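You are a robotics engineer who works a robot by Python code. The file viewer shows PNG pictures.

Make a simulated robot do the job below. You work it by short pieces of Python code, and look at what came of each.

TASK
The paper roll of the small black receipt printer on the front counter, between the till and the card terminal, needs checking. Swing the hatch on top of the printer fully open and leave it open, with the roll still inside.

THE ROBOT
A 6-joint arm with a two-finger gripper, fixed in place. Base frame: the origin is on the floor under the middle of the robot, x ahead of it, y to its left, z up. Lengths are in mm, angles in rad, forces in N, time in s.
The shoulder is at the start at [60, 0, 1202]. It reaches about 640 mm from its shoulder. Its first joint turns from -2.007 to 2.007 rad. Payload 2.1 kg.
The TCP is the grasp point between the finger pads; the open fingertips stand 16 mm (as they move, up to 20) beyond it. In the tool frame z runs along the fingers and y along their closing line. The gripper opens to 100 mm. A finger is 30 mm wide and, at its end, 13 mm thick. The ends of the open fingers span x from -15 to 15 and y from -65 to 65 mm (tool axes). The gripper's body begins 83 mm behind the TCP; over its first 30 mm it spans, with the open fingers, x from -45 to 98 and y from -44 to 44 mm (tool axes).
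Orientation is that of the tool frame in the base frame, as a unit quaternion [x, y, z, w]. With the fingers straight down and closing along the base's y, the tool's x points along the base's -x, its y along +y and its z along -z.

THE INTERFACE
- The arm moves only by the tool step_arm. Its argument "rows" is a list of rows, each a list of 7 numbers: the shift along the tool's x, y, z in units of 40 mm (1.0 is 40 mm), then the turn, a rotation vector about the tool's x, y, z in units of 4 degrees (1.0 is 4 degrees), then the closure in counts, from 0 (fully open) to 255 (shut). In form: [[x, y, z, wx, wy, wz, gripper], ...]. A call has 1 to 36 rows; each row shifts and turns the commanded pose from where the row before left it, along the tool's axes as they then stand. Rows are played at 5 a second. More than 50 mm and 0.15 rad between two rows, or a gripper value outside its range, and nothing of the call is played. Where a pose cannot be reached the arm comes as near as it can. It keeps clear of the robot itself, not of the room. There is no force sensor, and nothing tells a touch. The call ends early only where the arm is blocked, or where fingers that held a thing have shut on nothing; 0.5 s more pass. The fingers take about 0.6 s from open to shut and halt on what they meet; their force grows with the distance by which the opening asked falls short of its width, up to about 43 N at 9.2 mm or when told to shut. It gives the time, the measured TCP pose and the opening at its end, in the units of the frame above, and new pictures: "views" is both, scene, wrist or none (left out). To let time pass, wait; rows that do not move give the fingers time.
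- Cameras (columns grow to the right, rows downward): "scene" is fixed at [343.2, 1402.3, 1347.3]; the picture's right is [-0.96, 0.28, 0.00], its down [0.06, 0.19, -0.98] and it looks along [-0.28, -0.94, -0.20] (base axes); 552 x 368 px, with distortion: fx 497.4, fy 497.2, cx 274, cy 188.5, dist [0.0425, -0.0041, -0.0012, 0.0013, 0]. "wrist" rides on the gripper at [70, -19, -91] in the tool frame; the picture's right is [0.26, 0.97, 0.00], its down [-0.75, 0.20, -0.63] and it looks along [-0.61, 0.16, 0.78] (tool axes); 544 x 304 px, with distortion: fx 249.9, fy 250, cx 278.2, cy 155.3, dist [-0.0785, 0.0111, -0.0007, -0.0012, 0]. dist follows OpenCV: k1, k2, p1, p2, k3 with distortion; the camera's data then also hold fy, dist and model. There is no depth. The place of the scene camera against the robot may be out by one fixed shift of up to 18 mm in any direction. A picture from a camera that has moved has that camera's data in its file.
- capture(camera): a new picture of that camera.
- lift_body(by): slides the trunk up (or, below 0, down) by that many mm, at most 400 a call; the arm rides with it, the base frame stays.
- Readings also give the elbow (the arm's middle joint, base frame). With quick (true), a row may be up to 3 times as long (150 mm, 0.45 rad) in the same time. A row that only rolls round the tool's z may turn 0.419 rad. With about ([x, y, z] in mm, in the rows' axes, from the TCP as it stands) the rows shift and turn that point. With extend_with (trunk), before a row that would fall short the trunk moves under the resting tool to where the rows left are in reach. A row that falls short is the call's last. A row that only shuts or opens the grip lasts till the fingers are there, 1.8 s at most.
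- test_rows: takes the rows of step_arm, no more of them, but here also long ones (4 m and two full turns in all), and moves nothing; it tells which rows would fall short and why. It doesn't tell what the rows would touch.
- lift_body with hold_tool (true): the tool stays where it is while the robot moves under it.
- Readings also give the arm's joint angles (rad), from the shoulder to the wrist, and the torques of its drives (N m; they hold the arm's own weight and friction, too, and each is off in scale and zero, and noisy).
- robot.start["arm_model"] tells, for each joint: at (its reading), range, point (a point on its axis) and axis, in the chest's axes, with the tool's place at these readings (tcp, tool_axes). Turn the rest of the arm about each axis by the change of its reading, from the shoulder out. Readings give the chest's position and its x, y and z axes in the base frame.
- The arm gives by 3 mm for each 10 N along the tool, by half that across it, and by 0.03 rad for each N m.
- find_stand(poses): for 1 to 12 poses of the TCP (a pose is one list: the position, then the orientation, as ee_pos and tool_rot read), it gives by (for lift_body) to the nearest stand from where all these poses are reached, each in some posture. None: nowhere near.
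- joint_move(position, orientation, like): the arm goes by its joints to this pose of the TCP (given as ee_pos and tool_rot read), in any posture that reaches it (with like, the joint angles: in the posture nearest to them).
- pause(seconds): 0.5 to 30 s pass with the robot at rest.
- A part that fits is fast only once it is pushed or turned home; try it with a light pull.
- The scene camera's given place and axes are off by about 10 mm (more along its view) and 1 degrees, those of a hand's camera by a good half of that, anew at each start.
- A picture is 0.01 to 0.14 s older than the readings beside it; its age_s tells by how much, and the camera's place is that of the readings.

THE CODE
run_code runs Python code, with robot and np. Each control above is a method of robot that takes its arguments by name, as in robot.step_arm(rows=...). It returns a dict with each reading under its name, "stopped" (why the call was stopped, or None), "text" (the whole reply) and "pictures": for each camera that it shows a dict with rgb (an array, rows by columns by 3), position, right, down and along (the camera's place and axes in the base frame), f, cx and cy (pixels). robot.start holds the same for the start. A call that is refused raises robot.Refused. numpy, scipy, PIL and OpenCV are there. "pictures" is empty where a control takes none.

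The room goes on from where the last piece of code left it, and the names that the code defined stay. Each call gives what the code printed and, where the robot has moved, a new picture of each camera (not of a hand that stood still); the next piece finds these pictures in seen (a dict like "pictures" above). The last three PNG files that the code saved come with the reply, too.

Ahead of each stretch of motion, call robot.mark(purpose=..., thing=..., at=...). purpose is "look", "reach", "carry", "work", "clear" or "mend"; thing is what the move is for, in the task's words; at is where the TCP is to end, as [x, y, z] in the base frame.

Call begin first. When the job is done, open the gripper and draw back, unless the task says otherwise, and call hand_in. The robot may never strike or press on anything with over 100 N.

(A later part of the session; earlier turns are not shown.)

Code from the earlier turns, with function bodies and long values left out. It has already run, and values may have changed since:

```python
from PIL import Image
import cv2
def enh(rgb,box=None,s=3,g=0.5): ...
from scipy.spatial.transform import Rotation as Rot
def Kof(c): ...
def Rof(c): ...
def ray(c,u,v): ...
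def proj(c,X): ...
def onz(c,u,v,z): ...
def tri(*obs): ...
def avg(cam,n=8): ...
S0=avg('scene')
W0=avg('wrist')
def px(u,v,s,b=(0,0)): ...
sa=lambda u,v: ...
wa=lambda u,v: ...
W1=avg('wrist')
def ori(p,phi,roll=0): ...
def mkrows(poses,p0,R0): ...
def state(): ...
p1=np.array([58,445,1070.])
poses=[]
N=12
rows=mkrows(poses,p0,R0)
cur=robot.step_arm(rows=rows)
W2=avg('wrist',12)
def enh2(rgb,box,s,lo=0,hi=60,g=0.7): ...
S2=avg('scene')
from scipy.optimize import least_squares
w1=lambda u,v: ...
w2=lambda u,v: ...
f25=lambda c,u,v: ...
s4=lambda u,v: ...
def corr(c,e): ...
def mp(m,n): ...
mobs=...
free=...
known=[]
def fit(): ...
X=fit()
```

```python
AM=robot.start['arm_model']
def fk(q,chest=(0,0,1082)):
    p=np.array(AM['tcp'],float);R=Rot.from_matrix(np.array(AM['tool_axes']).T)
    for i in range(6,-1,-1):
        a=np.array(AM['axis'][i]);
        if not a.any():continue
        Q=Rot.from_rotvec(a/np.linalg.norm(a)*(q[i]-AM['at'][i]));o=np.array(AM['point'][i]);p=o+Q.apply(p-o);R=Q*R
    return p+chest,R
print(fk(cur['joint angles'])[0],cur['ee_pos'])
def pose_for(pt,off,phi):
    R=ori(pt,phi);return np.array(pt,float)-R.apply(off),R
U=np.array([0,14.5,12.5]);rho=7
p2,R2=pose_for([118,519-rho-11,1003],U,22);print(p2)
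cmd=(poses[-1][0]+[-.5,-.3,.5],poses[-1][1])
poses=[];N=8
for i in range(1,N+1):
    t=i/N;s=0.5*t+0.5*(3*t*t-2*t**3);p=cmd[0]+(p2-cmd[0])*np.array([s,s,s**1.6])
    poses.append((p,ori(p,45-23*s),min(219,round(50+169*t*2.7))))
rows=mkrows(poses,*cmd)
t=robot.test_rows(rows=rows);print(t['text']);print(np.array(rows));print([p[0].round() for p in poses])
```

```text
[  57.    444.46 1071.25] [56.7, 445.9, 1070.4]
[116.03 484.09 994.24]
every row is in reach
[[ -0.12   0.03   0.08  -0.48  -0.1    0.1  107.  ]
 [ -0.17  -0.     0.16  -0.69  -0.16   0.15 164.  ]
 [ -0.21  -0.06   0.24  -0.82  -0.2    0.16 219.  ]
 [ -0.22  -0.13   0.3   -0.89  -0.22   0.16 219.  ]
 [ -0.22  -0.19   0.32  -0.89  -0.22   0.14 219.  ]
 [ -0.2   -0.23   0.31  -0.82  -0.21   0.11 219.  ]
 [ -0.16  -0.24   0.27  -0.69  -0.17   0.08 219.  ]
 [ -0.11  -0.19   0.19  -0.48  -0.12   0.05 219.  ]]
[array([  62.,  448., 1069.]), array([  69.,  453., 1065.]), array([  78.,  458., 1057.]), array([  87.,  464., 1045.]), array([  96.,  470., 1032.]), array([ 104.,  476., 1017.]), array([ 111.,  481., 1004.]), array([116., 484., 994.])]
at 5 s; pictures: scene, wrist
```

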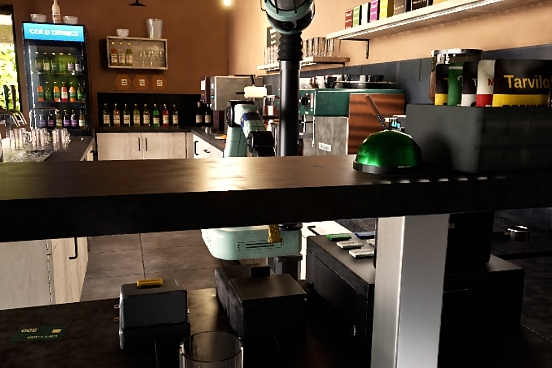

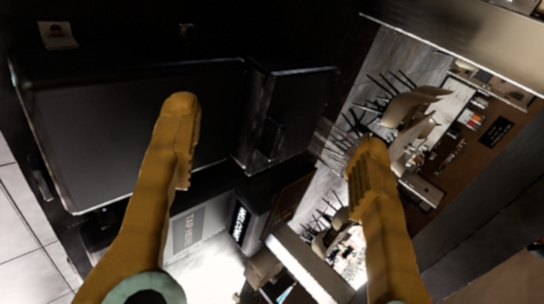

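```python
def onp(c,u,v,ax,val):
    o,d=ray(c,u,v); return o+d*(val-o[ax])/d[ax]
Wc=corr(W2,X[16:22])
zs=[onp(Wc,*px(u,v,2.5),0,x) for u,v,x in [(300,205,65),(520,183,65),(260,512,174),(530,412,174)]];print(zs)
assert max(z[2] for z in zs)<961
robot.mark(purpose="reach",thing="tab of the printer's hatch",at=p2.tolist())
cur=robot.step_arm(rows=rows);print(cur['text']);cmd=poses[-1][:2]
print(cmd[0],fk(cur['joint angles'])[0],np.degrees((cmd[1].inv()*state()[1]).as_rotvec()))
W3=avg('wrist',12);S3=avg('scene')
enh(W3['rgb'],None,2.5,0.45).save('a.png')
enh(W3['rgb'],(200,0,400,190),6,0.45).save('b.png')
enh(S3['rgb'],(200,205,330,325),9,0.5).save('c.png')
```

```text
[array([ 65.  , 409.17, 963.45]), array([ 65.  , 471.78, 963.96]), array([174.  , 385.21, 958.18]), array([174.  , 491.48, 958.32])]
Traceback (most recent call last):
  File "code10", line 6, in <module>
    assert max(z[2] for z in zs)<961
           ^^^^^^^^^^^^^^^^^^^^^^^^^
AssertionError
at 5 s; pictures: none, as the robot has not moved
```

```python
p2,R2=pose_for([118,519-rho-11,1006],U,22)
poses=[];N=8
for i in range(1,N+1):
    t=i/N;s=0.5*t+0.5*(3*t*t-2*t**3);p=cmd[0]+(p2-cmd[0])*np.array([s,s,s**1.6])
    poses.append((p,ori(p,45-23*s),min(219,round(50+169*t*2.7))))
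rows=mkrows(poses,*cmd)
print(robot.test_rows(rows=rows)['text'])
robot.mark(purpose="reach",thing="tab of the printer's hatch",at=p2.tolist())
cur=robot.step_arm(rows=rows);print(cur['text']);cmd=poses[-1][:2]
print(cmd[0],fk(cur['joint angles'])[0],np.degrees((cmd[1].inv()*state()[1]).as_rotvec()))
W3=avg('wrist',12);S3=avg('scene');c3=cur
enh(W3['rgb'],None,2.5,0.45).save('a.png')
enh(W3['rgb'],(200,0,400,190),6,0.45).save('b.png')
enh(S3['rgb'],(200,205,330,325),9,0.5).save('c.png')
```

```text
every row is in reach
time_s: 6.9
ee_pos: [115.7, 485.2, 995.9]
tool_rot: [0.048, 0.828, 0.557, 0.035]
opening: 14.0
joint angles: [-1.459, 0.649, 0.0, 1.962, 0.012, -0.654, 1.56]
joint torques: [0.23, -9.91, -0.47, -3.65, 0.11, -1.32, 0.0]
elbow: [74.0, 153.5, 1240.0]
joints allow a turn about the tool's z of: [1.396, -4.538]
trunk travel left (down, up): [-717.0, 273.0]
chest position: [-0.4, -0.8, 1082.0]
chest axes: [[1.0, 0.0, 0.0], [0.0, 1.0, -0.0002], [0.0, 0.0002, 1.0]]
[116.03 484.09 997.24] [116.12 484.05 996.48] [ 0.13 -0.25 -0.18]
1.622345443111455
0.7849207755723587
at 7 s; pictures: scene, wrist, a.png, b.png, c.png
```

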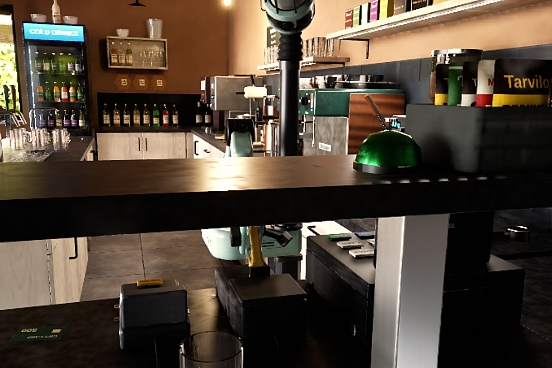

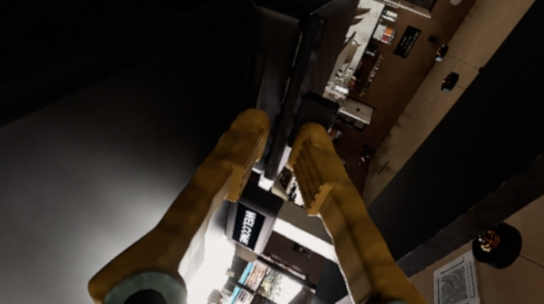

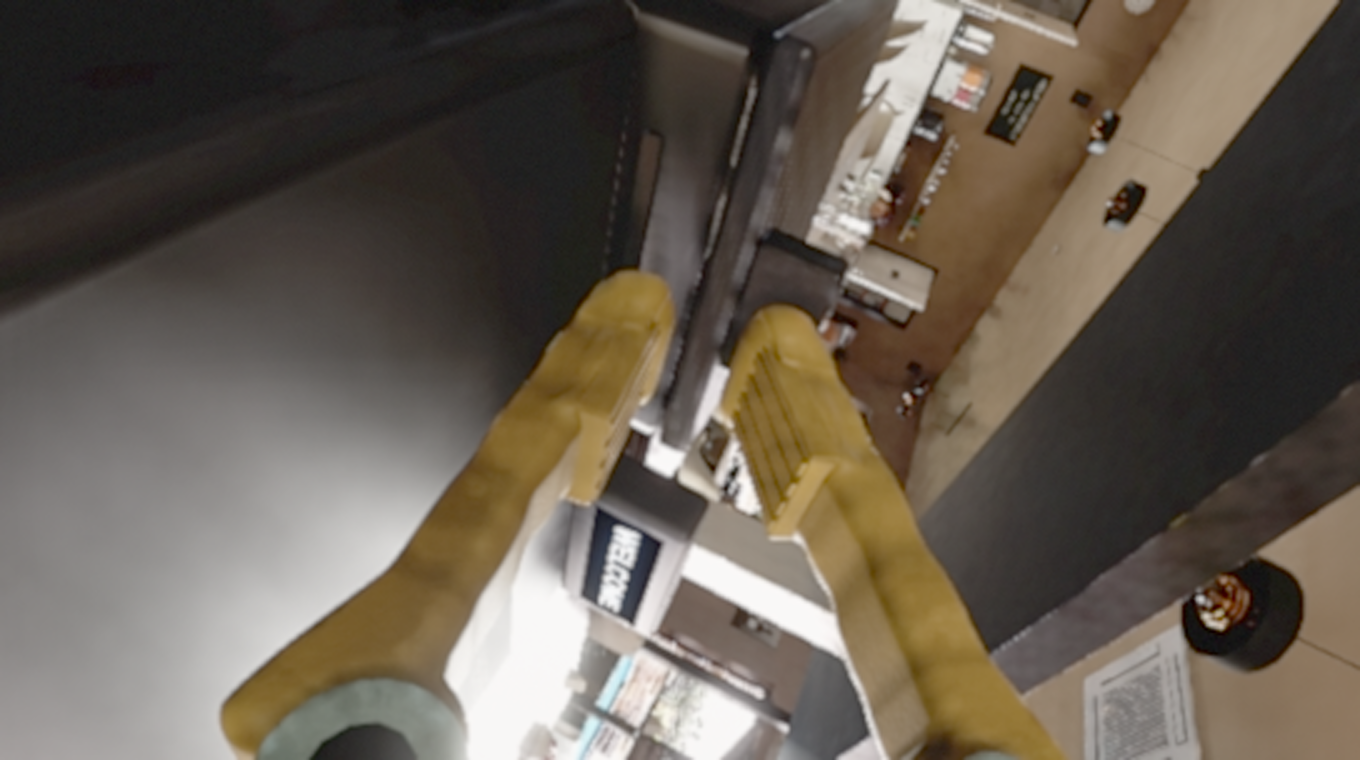

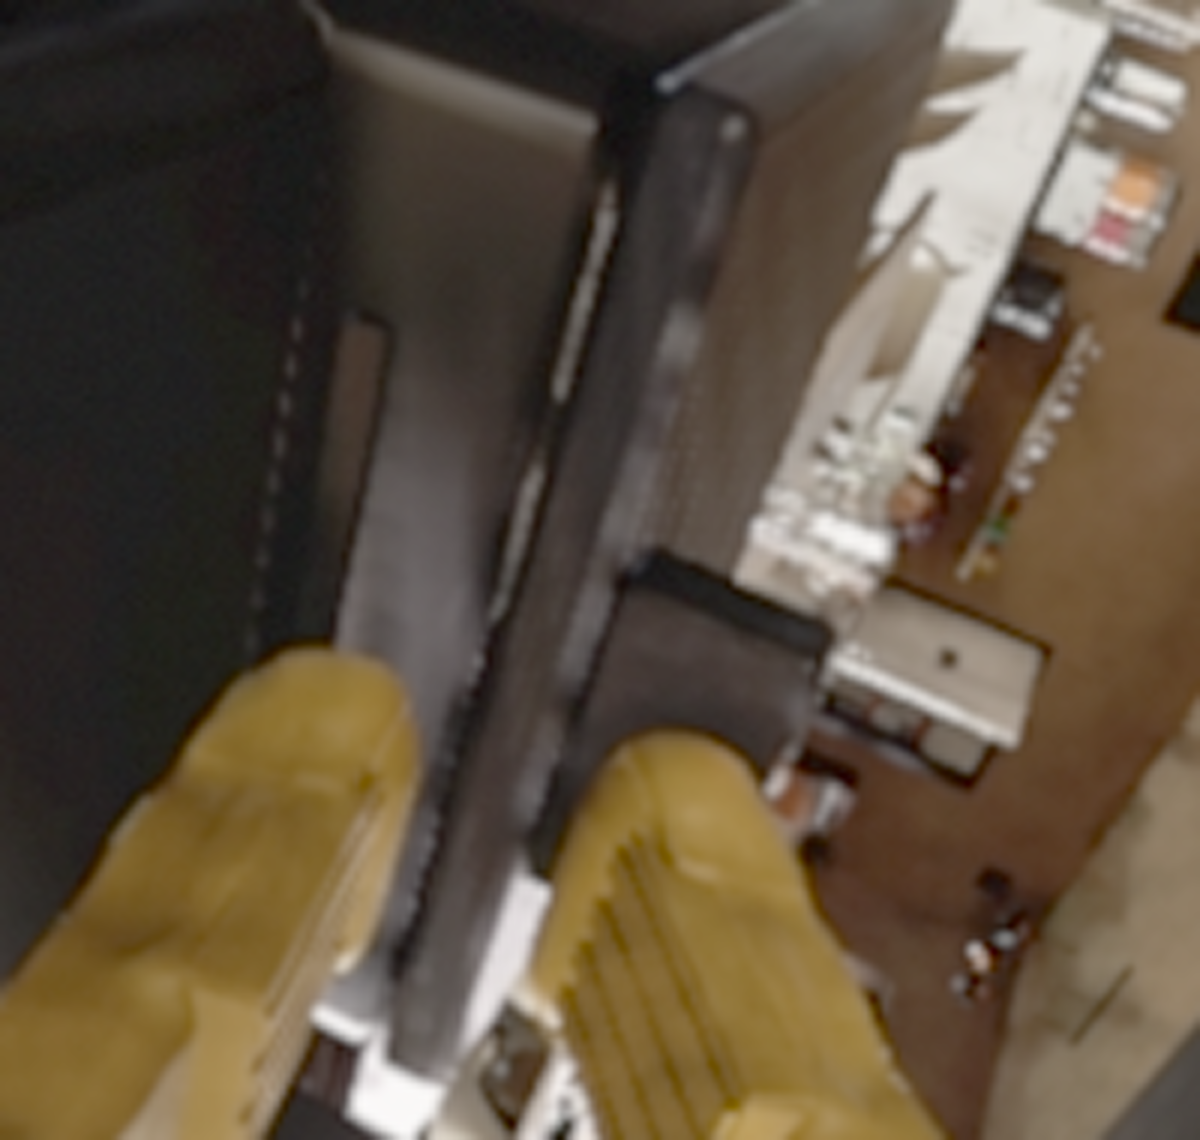

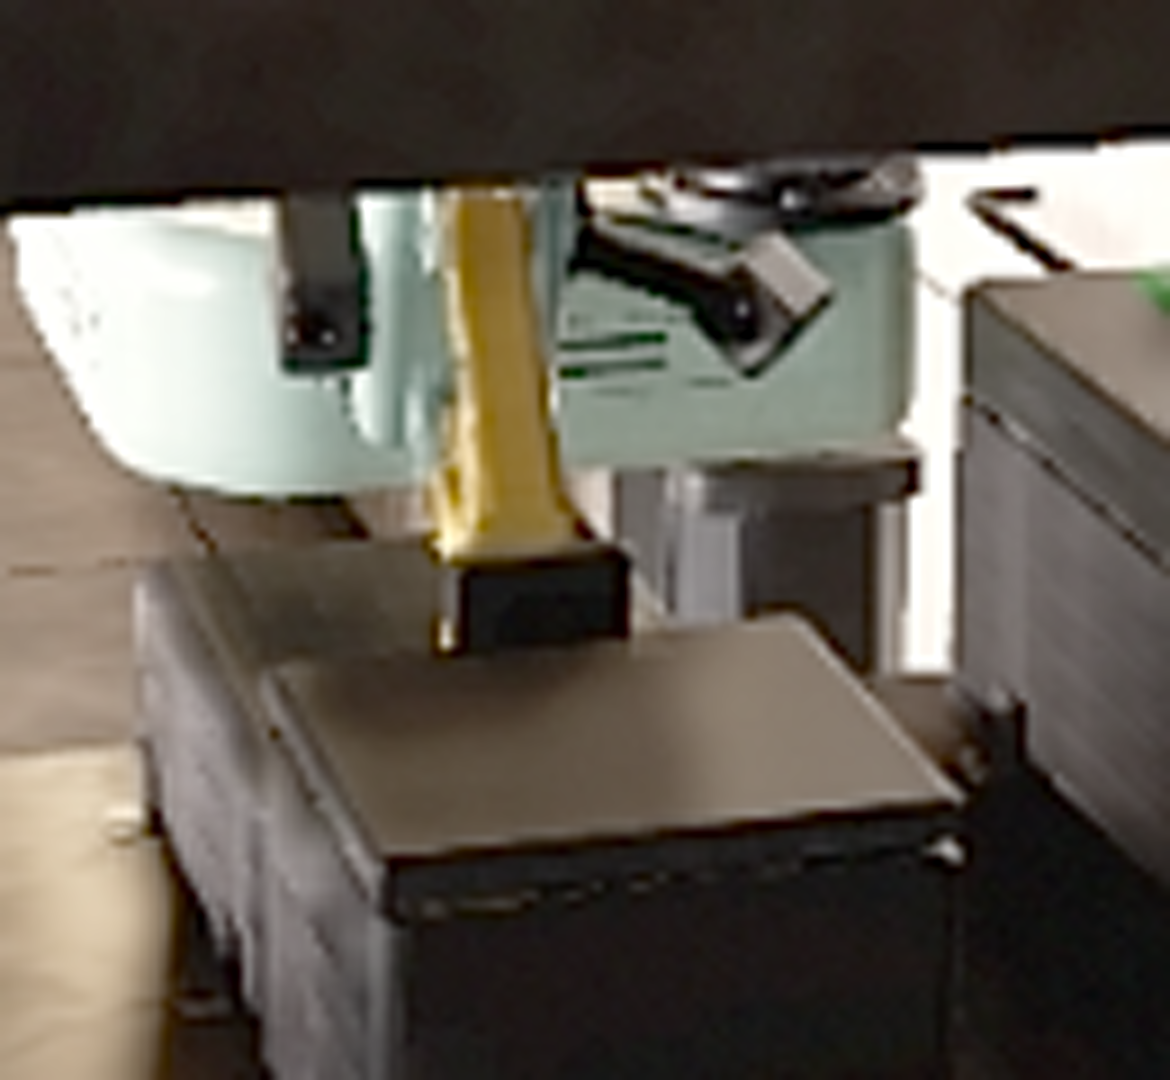

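```python
w3=lambda u,v:(W3,*px(u,v,6,(200,0)))
mobs+=[('F-',w3(755,115)),('F+',w3(440,1088)),('bf-',w3(622,580)),('tf-',w3(825,668)),('tb-',w3(840,630)),('bb-',w3(660,548)),('bf+',w3(528,872))]
free[-1].append(f25(W3,620,570))
free+= [[f25(W2,1241,331),f25(W3,1019,104)],[f25(W2,1067,474),f25(W3,894,274)]]
p3,R3=fk(c3['joint angles'])
known=[(np.array(c3['ee_pos'])+state()[1].apply([0,21,11]),(S3,*px(515,545,9,(200,205))),1.2),
       (np.array(c3['ee_pos'])+state()[1].apply([14,0,11]),w3(510,775),2.5)]
X=fit()
for name,Wc in (('corr',corr(W3,X[16:22])),('raw',W3)):
    pe,Re=state()
    def intool(u,v,x):
        o,d=ray(Wc,u,v);o=Re.inv().apply(o-pe);d=Re.inv().apply(d);return o+d*(x-o[0])/d[0]
    print(name,[intool(*px(u,v,6,(200,0)),x) for u,v,x in [(685,730,13),(330,648,13),(535,990,-15),(345,970,-15),(650,810,15),(770,810,13)]])
Wc=corr(W3,X[16:22])
im=np.array(enh(W3['rgb'],(200,0,400,190),6,0.45))
def dr(im,c,pts,s,b,col):
    q=(proj(c,pts)-b+.5)*s-.5;cv2.polylines(im,[q.round().astype(np.int32)],True,col,1)
for L in (['F-','F+','B+','B-'],['bf-','bf+','tf+','tf-'],['bf-','bb-','tb-','tf-']):dr(im,Wc,[mp(X[:10],n) for n in L],6,(200,0),(0,255,0))
for sy in(1,-1):
  for x in(14,-14):dr(im,Wc,[pe+Re.apply([x,sy*14+7*np.cos(a),12.5+7*np.sin(a)]) for a in np.linspace(0,6.28,30)],6,(200,0),(0,255,255))
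Image.fromarray(im).save('a.png')
```

```text
[115.05 519.78 990.49   0.6   60.2  105.6   19.42   0.41   7.17  20.36] 
 [1.77 1.25 1.19 0.33 0.45 1.18 0.32 0.71 0.65 0.37] 
 [-11.26  -0.58 -13.26   0.34   0.27  -1.24] [ 0.08 -4.18 -7.65  0.43 -0.35 -0.19] 
 [6.41 6.72 7.3  0.38 0.37 0.34 1.36 1.3  1.94 0.17 0.19 0.15]
[[  49.54  390.03  896.75]
 [  49.05  491.46  896.63]
 [ 317.53  386.78  945.21]
 [ 492.12  468.42  895.91]
 [-102.49  408.2  1025.77]
 [-102.12  467.41 1025.62]
 [ -41.22  360.31 1012.84]
 [ 312.    548.92  970.85]
 [1706.56 8348.54 1878.39]
 [5040.89 9925.05 1597.46]]
[-0.  -0.6  0.9  0.5 -0.8  1.8  0.1  3.3  0.4  0.   0.2 -1.6  0.2 -2.1  0.5 -0.2 -0.7 -1.1  0.4 -0.2 -1.2  0.6 -1.6  0.3  0.1  0.   0.5  4.9  0.2
 -0.1  0.9 -1.6  1.   0.4 -0.7  3.1 -0.1  0.1  0.2  0.1 -0.2 -1.3 -4.9  0.3 -1.5 -2.3 -0.3 -0.1 -0.1  0.1  3.6  1.2  2.4  3.6 -0.3 -1.3 -0.1 -1.2
  0.6 -0.5 -4.  -1.1 -1.3  0.6 -0.  -0.2 -0.5  0.5  0.1 -0.2  2.4 -0.5  0.1  0.5 -0.5  0.2  0.9  1.  -0.4  0.7 -0.1  0.4  0.  -0.   0.5  0.8 -0.4
 -0.7  0.8  0.   0.2 -1.1 -0.3  0.9  0.4  0.1 -0.2 -1.  -0.   0.8 -2.  -0.2  0.2 -0.2  0.1 -0.1  0.9  0.  -0.5 -1.3  0.4  1.  -0.1 -0.1  0.1 -0.5
 -0.   0.6 -0.   0.1  0.  -0.1 -0.9 -2.3  0.7 -0.5 -1.1 -0.1 -0.9  0.5  0.4 -1.8  0.  -1.4 -1.9  1.1 -0.9 -0.5]
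corr [array([13.  , 16.77, 26.19]), array([ 13.  , -17.44,  25.81]), array([-15.  ,   9.88,  17.88]), array([-15.  ,  -9.42,  15.03]), array([15.  , 10.82,  7.4 ]), array([13.  , 23.64, 15.27])]
raw [array([13.  , 14.96, 13.26]), array([ 13.  , -14.9 ,  13.12]), array([-15.  ,  10.12,  10.27]), array([-15.  ,  -7.48,   7.82]), array([15.  ,  9.54, -3.36]), array([13.  , 20.91,  3.79])]
at 7 s; pictures: a.png
```

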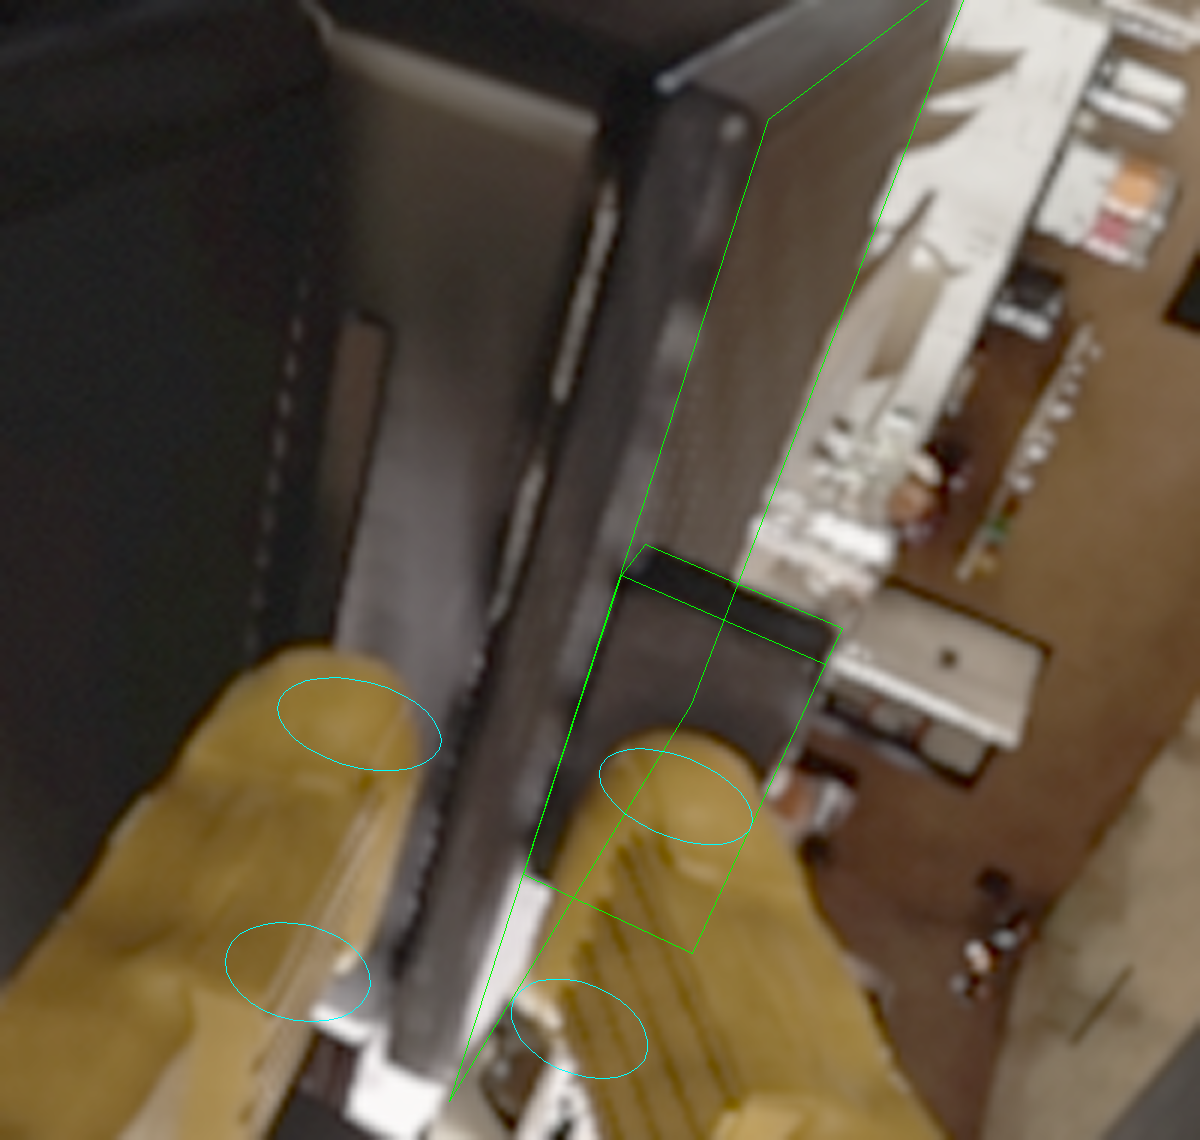

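```python
def go(poses,test=True):
    global cur,cmd
    rows=mkrows(poses,*cmd)
    if test:
        t=robot.test_rows(rows=rows)['text'];print(t);assert 'every row' in t
    cur=robot.step_arm(rows=rows);print(cur['text']);cmd=poses[-1][:2]
    print('cmd',cmd[0],'fk',fk(cur['joint angles'])[0],np.degrees((cmd[1].inv()*state()[1]).as_rotvec()))
def look(wb=(200,0,400,190)):
    W=avg('wrist',10);S=avg('scene',6)
    enh(W['rgb'],None,2.5,0.45).save('a.png');enh(W['rgb'],wb,6,0.45).save('b.png');enh(S['rgb'],(200,205,330,325),9,0.5).save('c.png');return W,S
poses=[(*pose_for([118,y-rho,z],U,22),219) for y,z in [(515,1004.7),(519.5,1004),(522,1004)]]
robot.mark(purpose="reach",thing="tab of the printer's hatch",at=poses[-1][0].tolist())
go(poses);W4,S4=look();c4=cur
```

```text
every row is in reach
time_s: 7.8
ee_pos: [115.4, 495.8, 993.7]
tool_rot: [0.049, 0.829, 0.557, 0.033]
opening: 13.5
joint angles: [-1.466, 0.691, 0.0, 1.88, 0.023, -0.613, 1.555]
joint torques: [0.11, -10.19, -0.49, -4.31, -0.2, -1.62, 0.08]
elbow: [79.2, 162.2, 1234.1]
joints allow a turn about the tool's z of: [1.396, -4.538]
trunk travel left (down, up): [-717.0, 273.0]
chest position: [-0.2, -1.4, 1082.0]
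chest axes: [[1.0, -0.0002, -0.0002], [0.0002, 1.0, 0.0003], [0.0002, -0.0003, 1.0]]
cmd [116.08 498.09 995.24] fk [115.33 496.78 994.83] [ 0.21 -0.28  0.11]
2.151904347265222
0.783816425120773
at 8 s; pictures: scene, wrist, a.png, b.png, c.png
```

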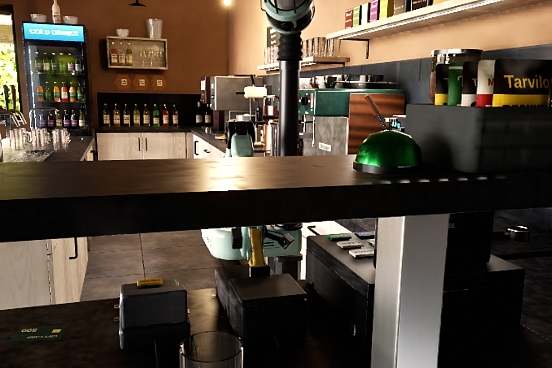

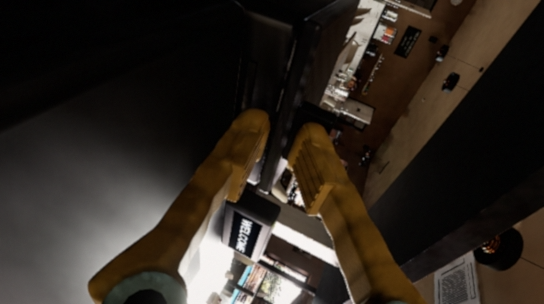

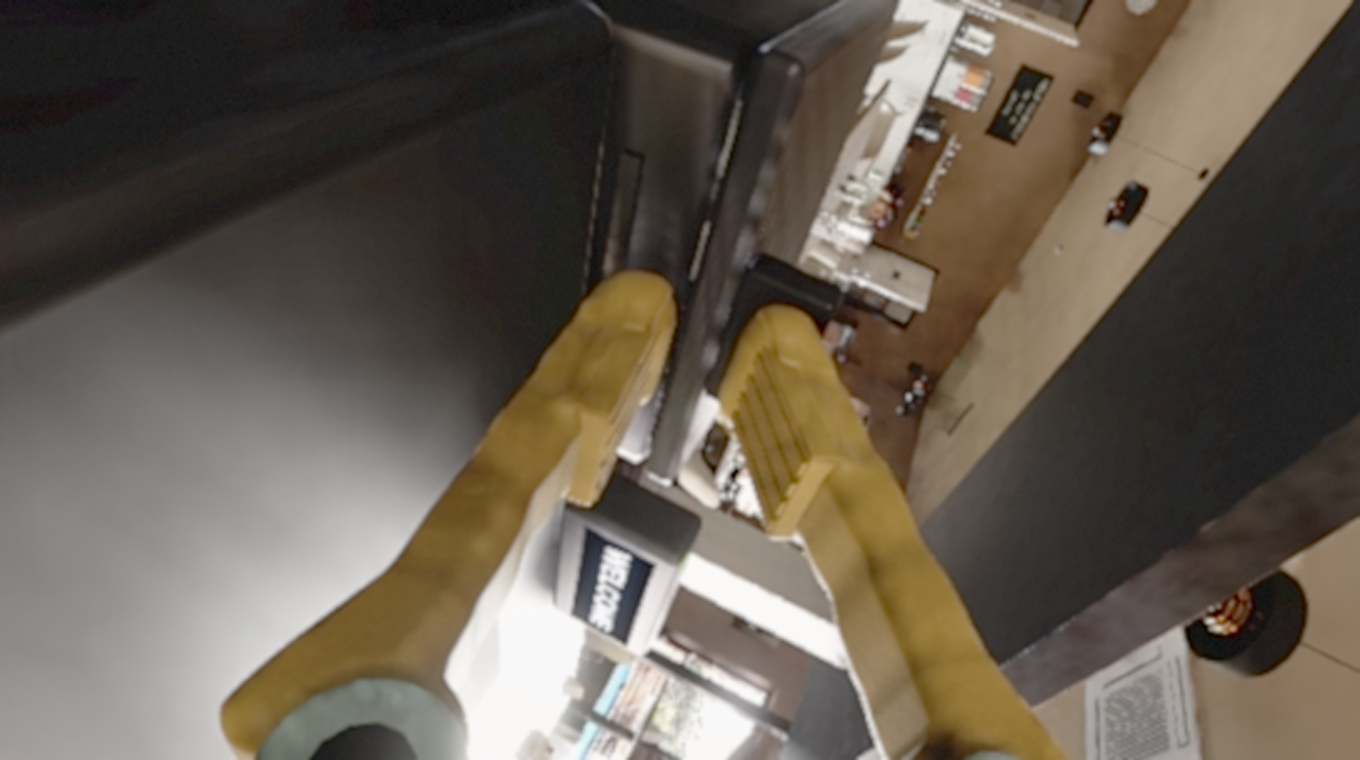

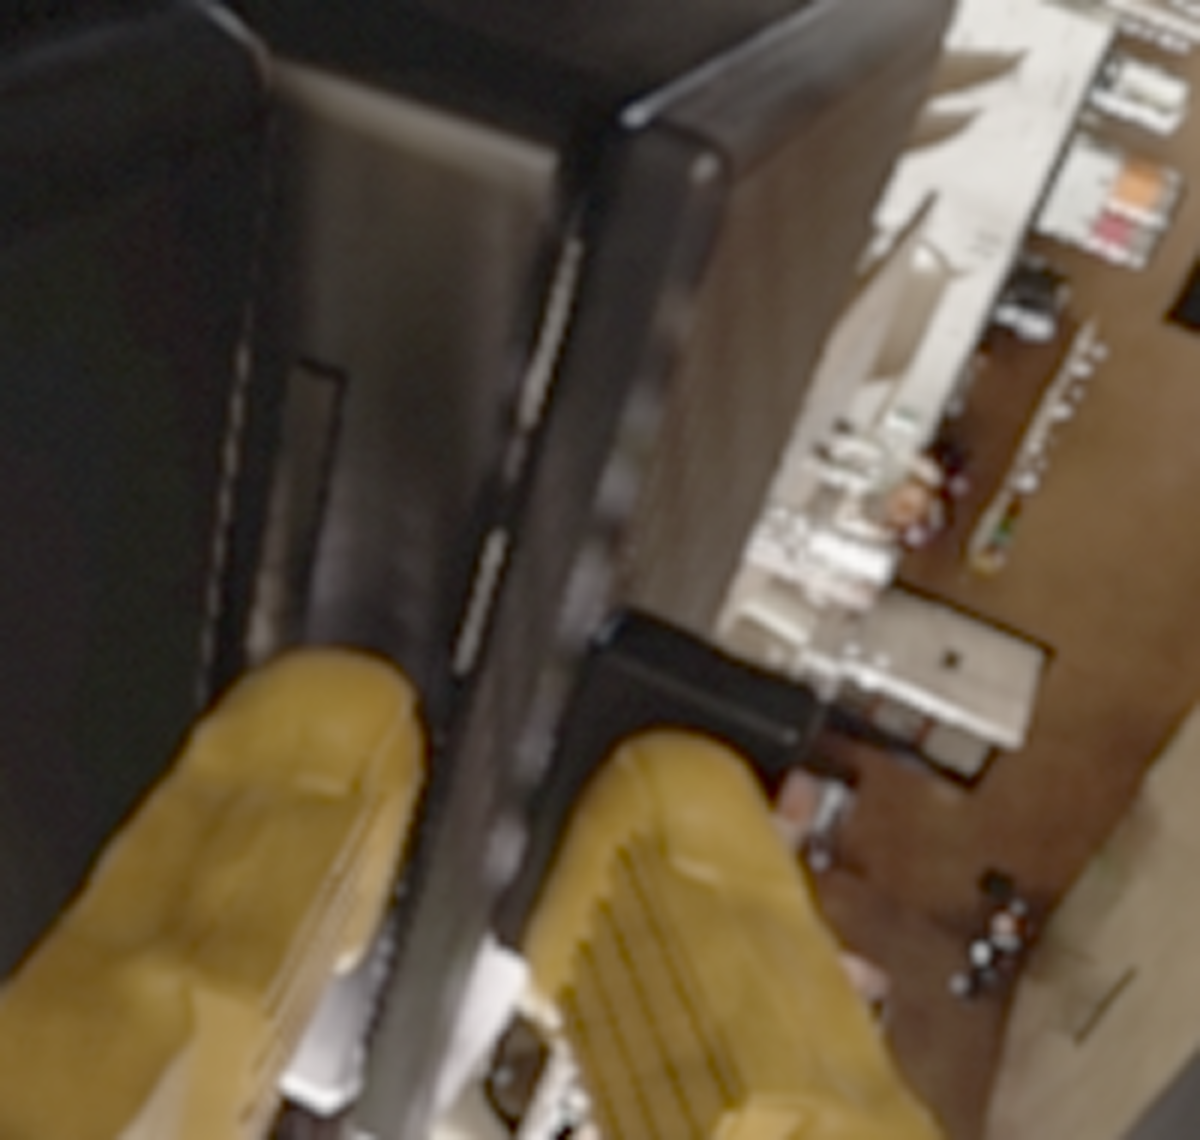

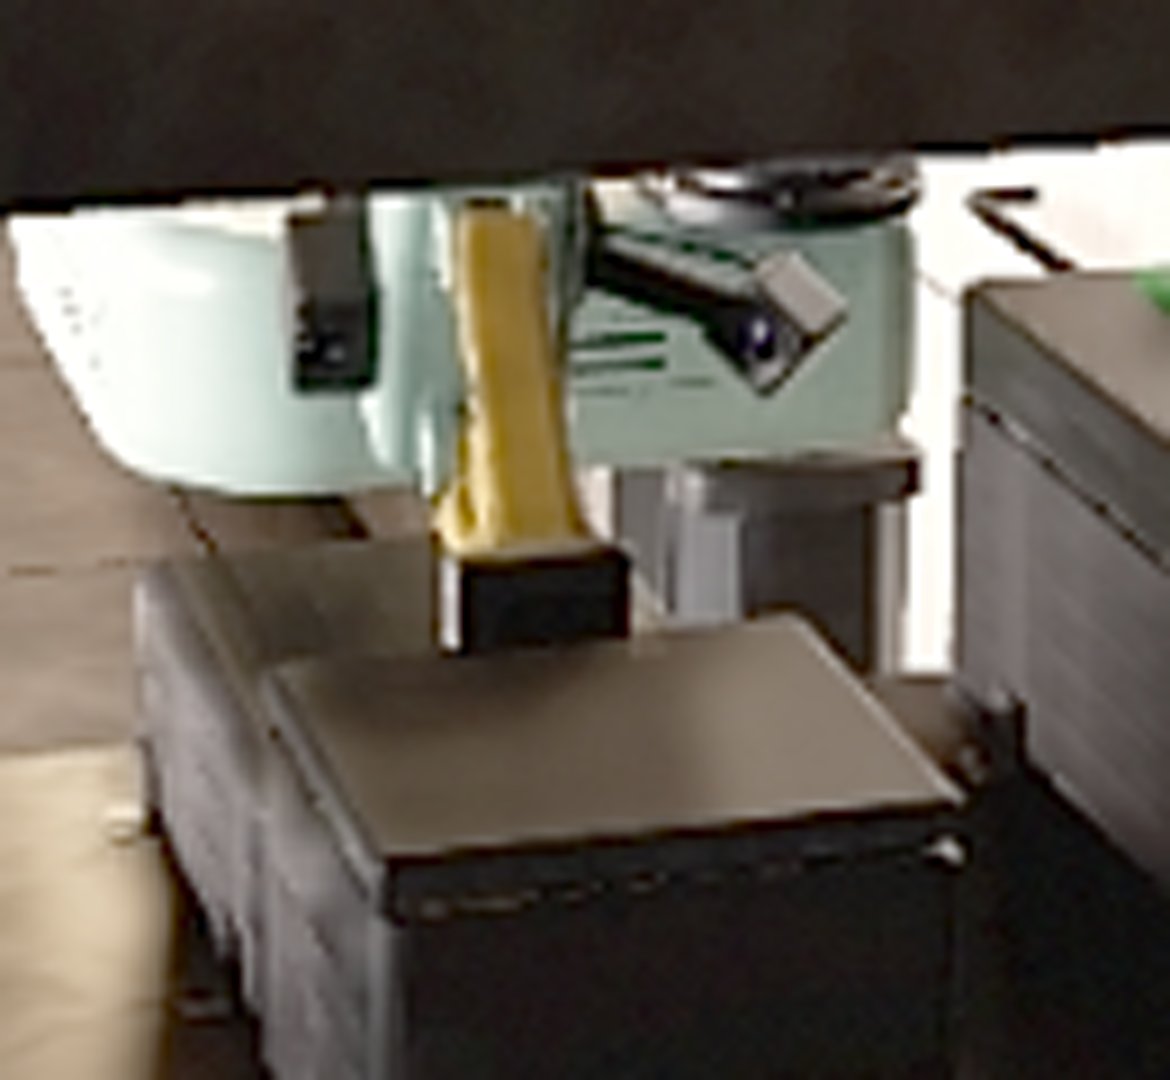

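```python
yh,zh=624.,985.
def hp(th,a,b,x=118):
    t=np.radians(th);return np.array([x,yh-a*np.cos(t)+b*np.sin(t),zh+a*np.sin(t)+b*np.cos(t)])
def phi_of(th): return 22-th*0.2
def up_pose(th,a):
    f=phi_of(th);b=19-rho*np.radians(th+22-f);return pose_for(hp(th,a,b),U,f)
poses=[(*up_pose(th,107),219) for th in (0.3,2,5,9,13,17.5,22,26.5,31,35,38)]
robot.mark(purpose="work",thing="hatch of the receipt printer",at=poses[-1][0].tolist())
go(poses);W5,S5=look();c5=cur
```

```text
every row is in reach
time_s: 10.3
ee_pos: [116.8, 527.7, 1053.5]
tool_rot: [0.044, 0.787, 0.614, 0.031]
opening: 13.9
joint angles: [-1.466, 0.682, 0.0, 1.707, 0.005, -0.571, 1.571]
joint torques: [0.06, -7.41, -0.5, -2.94, -0.1, -0.62, 0.0]
elbow: [79.2, 160.2, 1232.7]
joints allow a turn about the tool's z of: [1.396, -4.538]
trunk travel left (down, up): [-717.0, 273.0]
chest position: [-0.6, -2.6, 1081.3]
chest axes: [[1.0, 0.0, 0.0003], [0.0, 1.0, 0.0023], [-0.0003, -0.0023, 1.0]]
cmd [ 116.34  532.33 1050.52] fk [ 116.58  530.65 1052.37] [-0.31 -0.01  0.31]
0.8735084494324046
0.7833832178113842
at 10 s; pictures: scene, wrist, a.png, b.png, c.png
```

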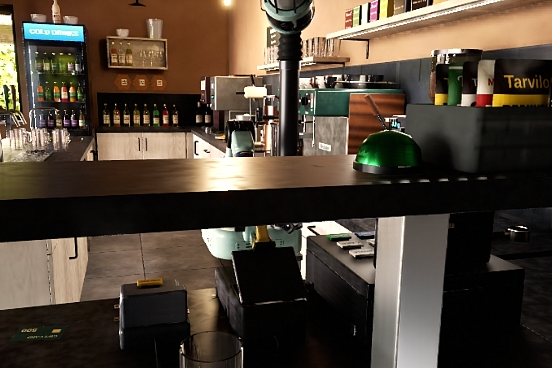

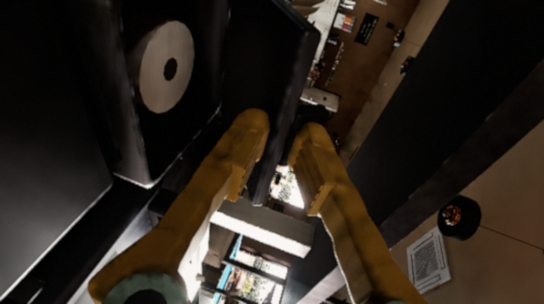

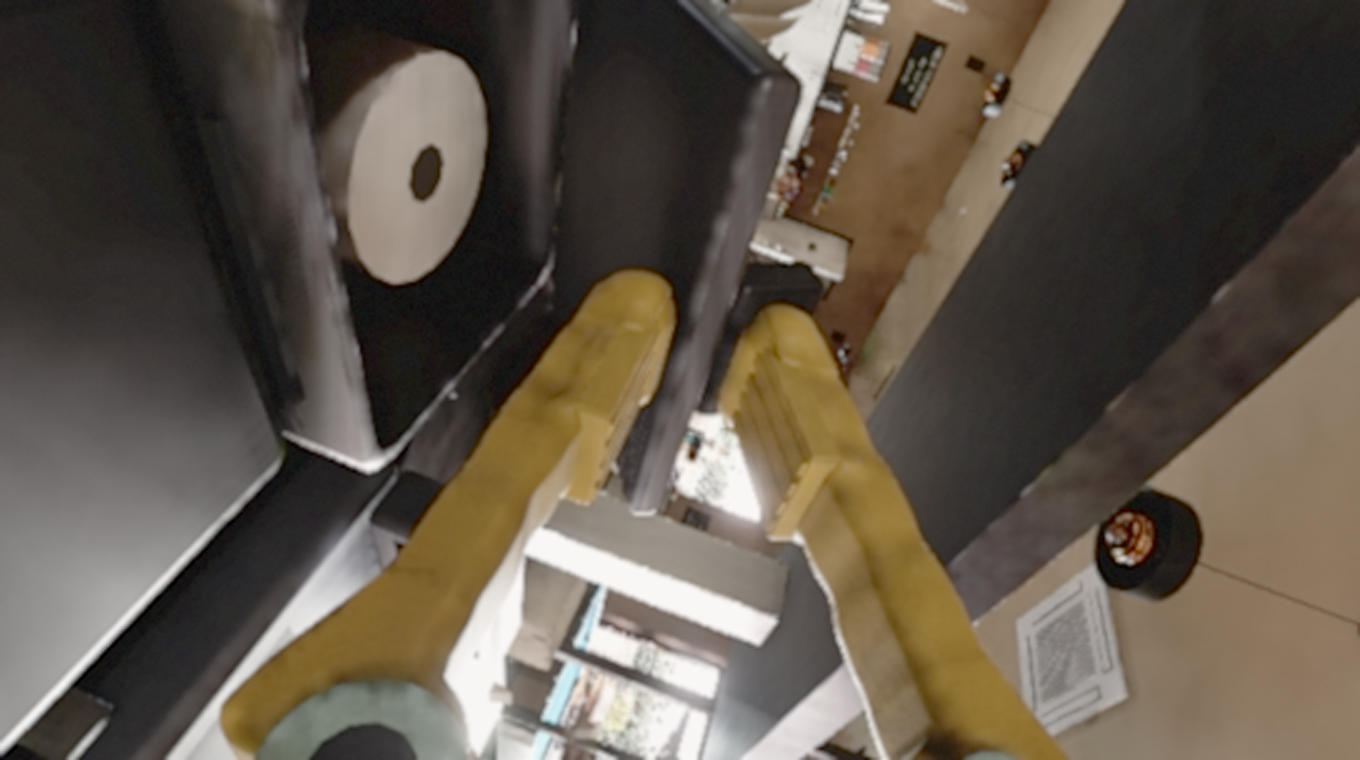

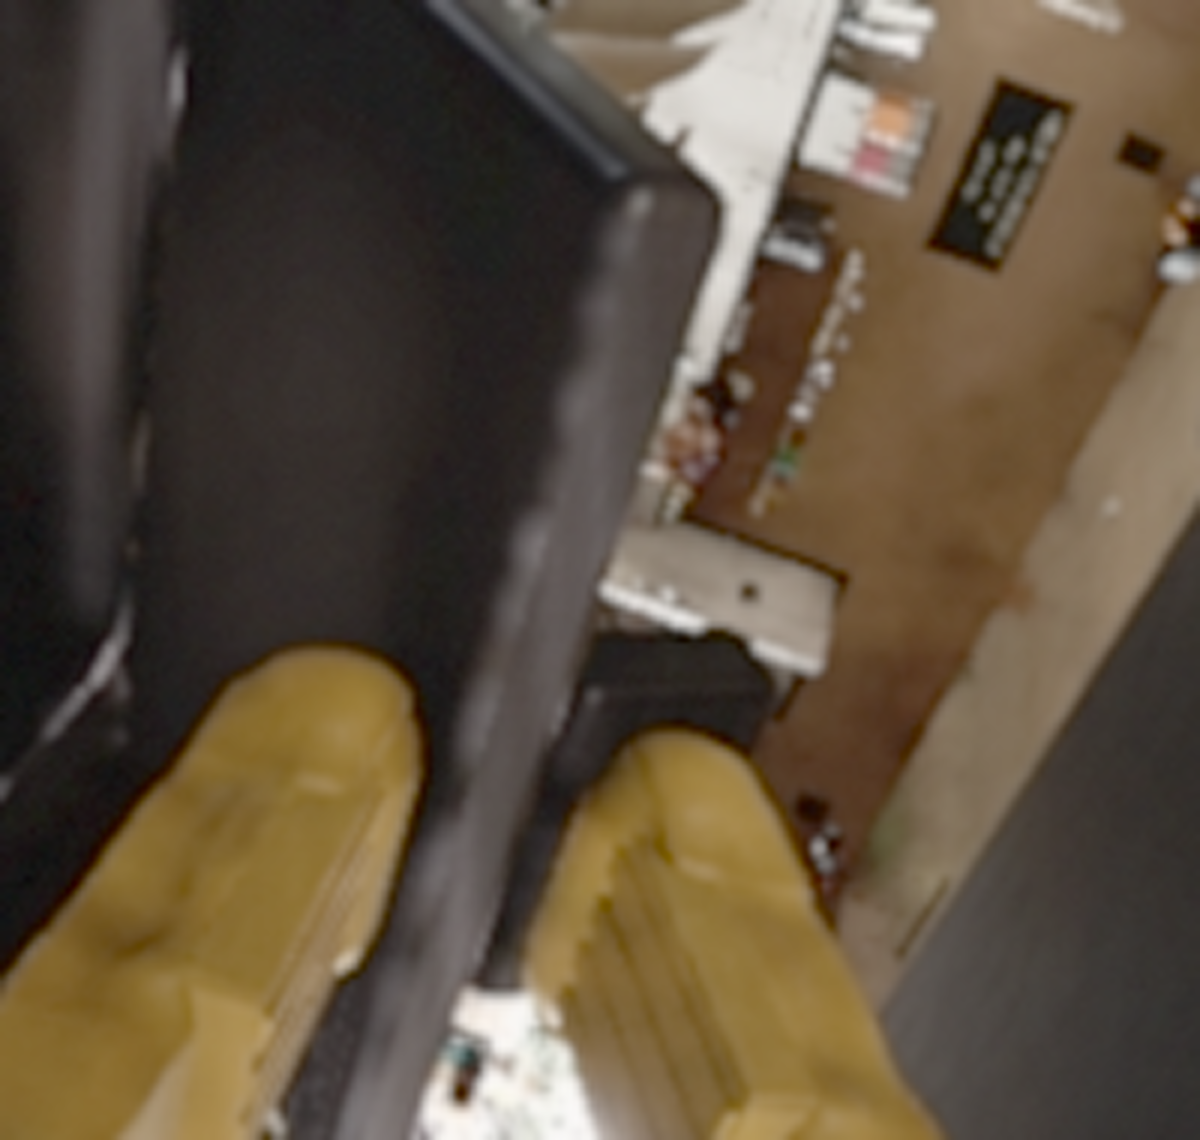

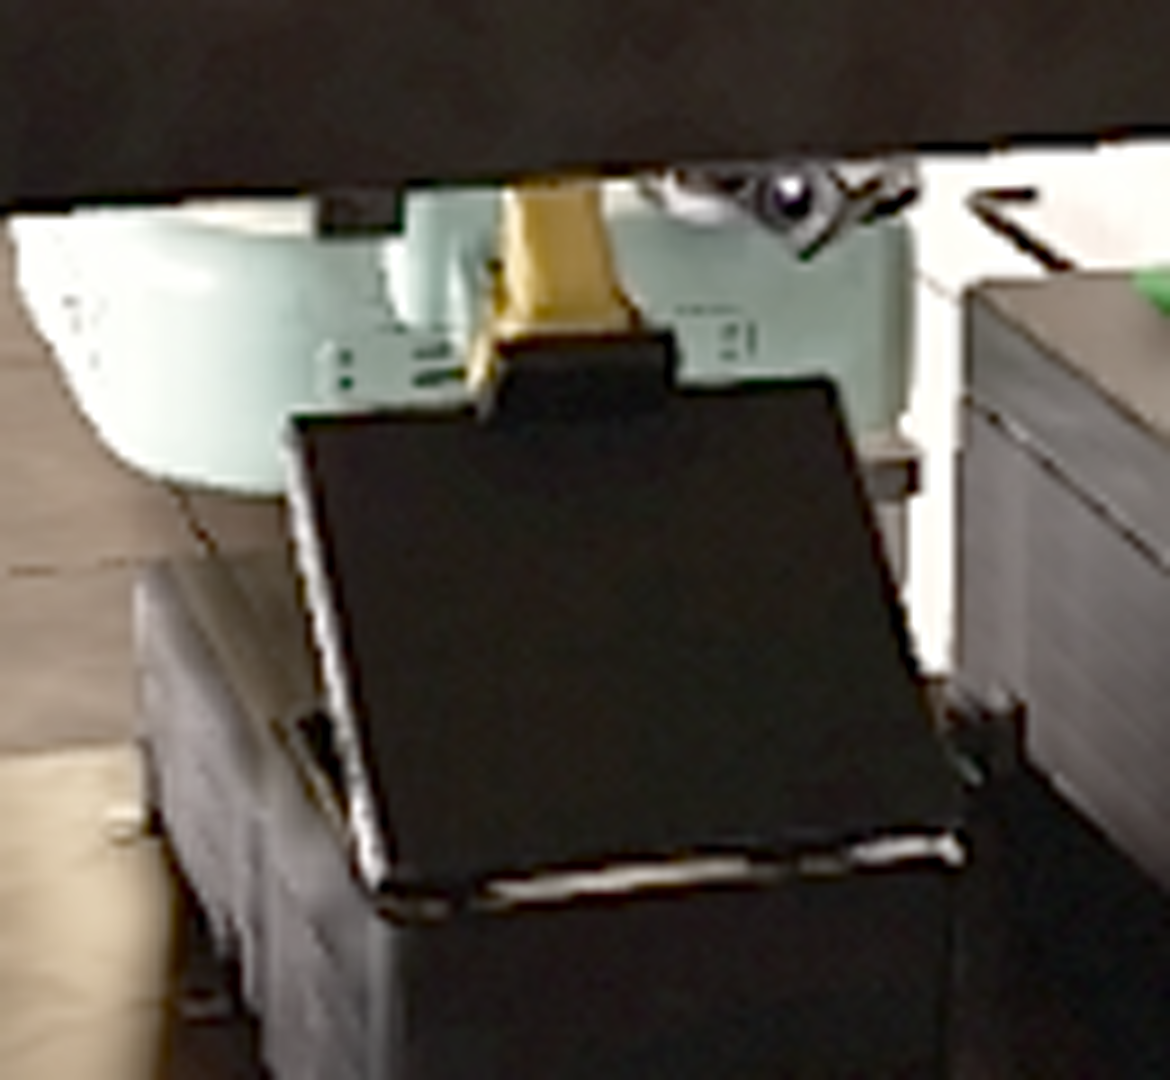

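```python
Lo=np.array([0,-14.5,12.5])
def lo_pose(th,a,b=-5,x=118): return pose_for(hp(th,a,b,x),Lo,phi_of(th))
poses=[(*up_pose(th,a),219) for th,a in [(41,107.7),(45.5,108.8),(50.5,110),(55.5,111),(60.5,112.3),(65.5,114),(70.5,115.5)]]
poses+=[(*lo_pose(th,a),219) for th,a in [(76,90.2),(81.5,90.5),(86.5,91),(90,91)]]
print(np.array([p[0] for p in poses]))
robot.mark(purpose="work",thing="hatch of the receipt printer",at=poses[-1][0].tolist())
go(poses);W6,S6=look();c6=cur
```

```text
[[ 116.36  535.73 1054.36]
 [ 116.39  541.2  1059.9 ]
 [ 116.43  547.84 1065.64]
 [ 116.47  555.14 1070.76]
 [ 116.51  562.79 1075.59]
 [ 116.55  570.76 1080.24]
 [ 116.59  579.31 1084.12]
 [ 116.96  586.68 1087.19]
 [ 116.94  594.73 1089.44]
 [ 116.93  602.23 1091.  ]
 [ 116.92  607.59 1091.34]]
every row is in reach
time_s: 13.8
ee_pos: [116.2, 588.2, 1087.7]
tool_rot: [0.031, 0.744, 0.666, 0.028]
opening: 16.2
joint angles: [-1.47, 0.911, 0.0, 1.227, -0.038, -0.452, 1.604]
joint torques: [-0.45, -9.12, -0.45, -4.94, 0.03, -1.03, 0.01]
elbow: [79.9, 190.3, 1191.6]
joints allow a turn about the tool's z of: [1.396, -4.538]
trunk travel left (down, up): [-717.0, 273.0]
chest position: [0.1, -4.8, 1081.9]
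chest axes: [[1.0, 0.0003, 0.0], [-0.0003, 1.0, 0.0045], [0.0, -0.0045, 1.0]]
stopped in row 11: the arm was blocked; the commanded pose is now the measured one
cmd [ 116.92  607.59 1091.34] fk [ 116.44  592.62 1084.06] [ 2.33  0.59 -0.08]
2.8460195755933952
0.783138718231464
at 14 s; pictures: scene, wrist, a.png, b.png, c.png
```

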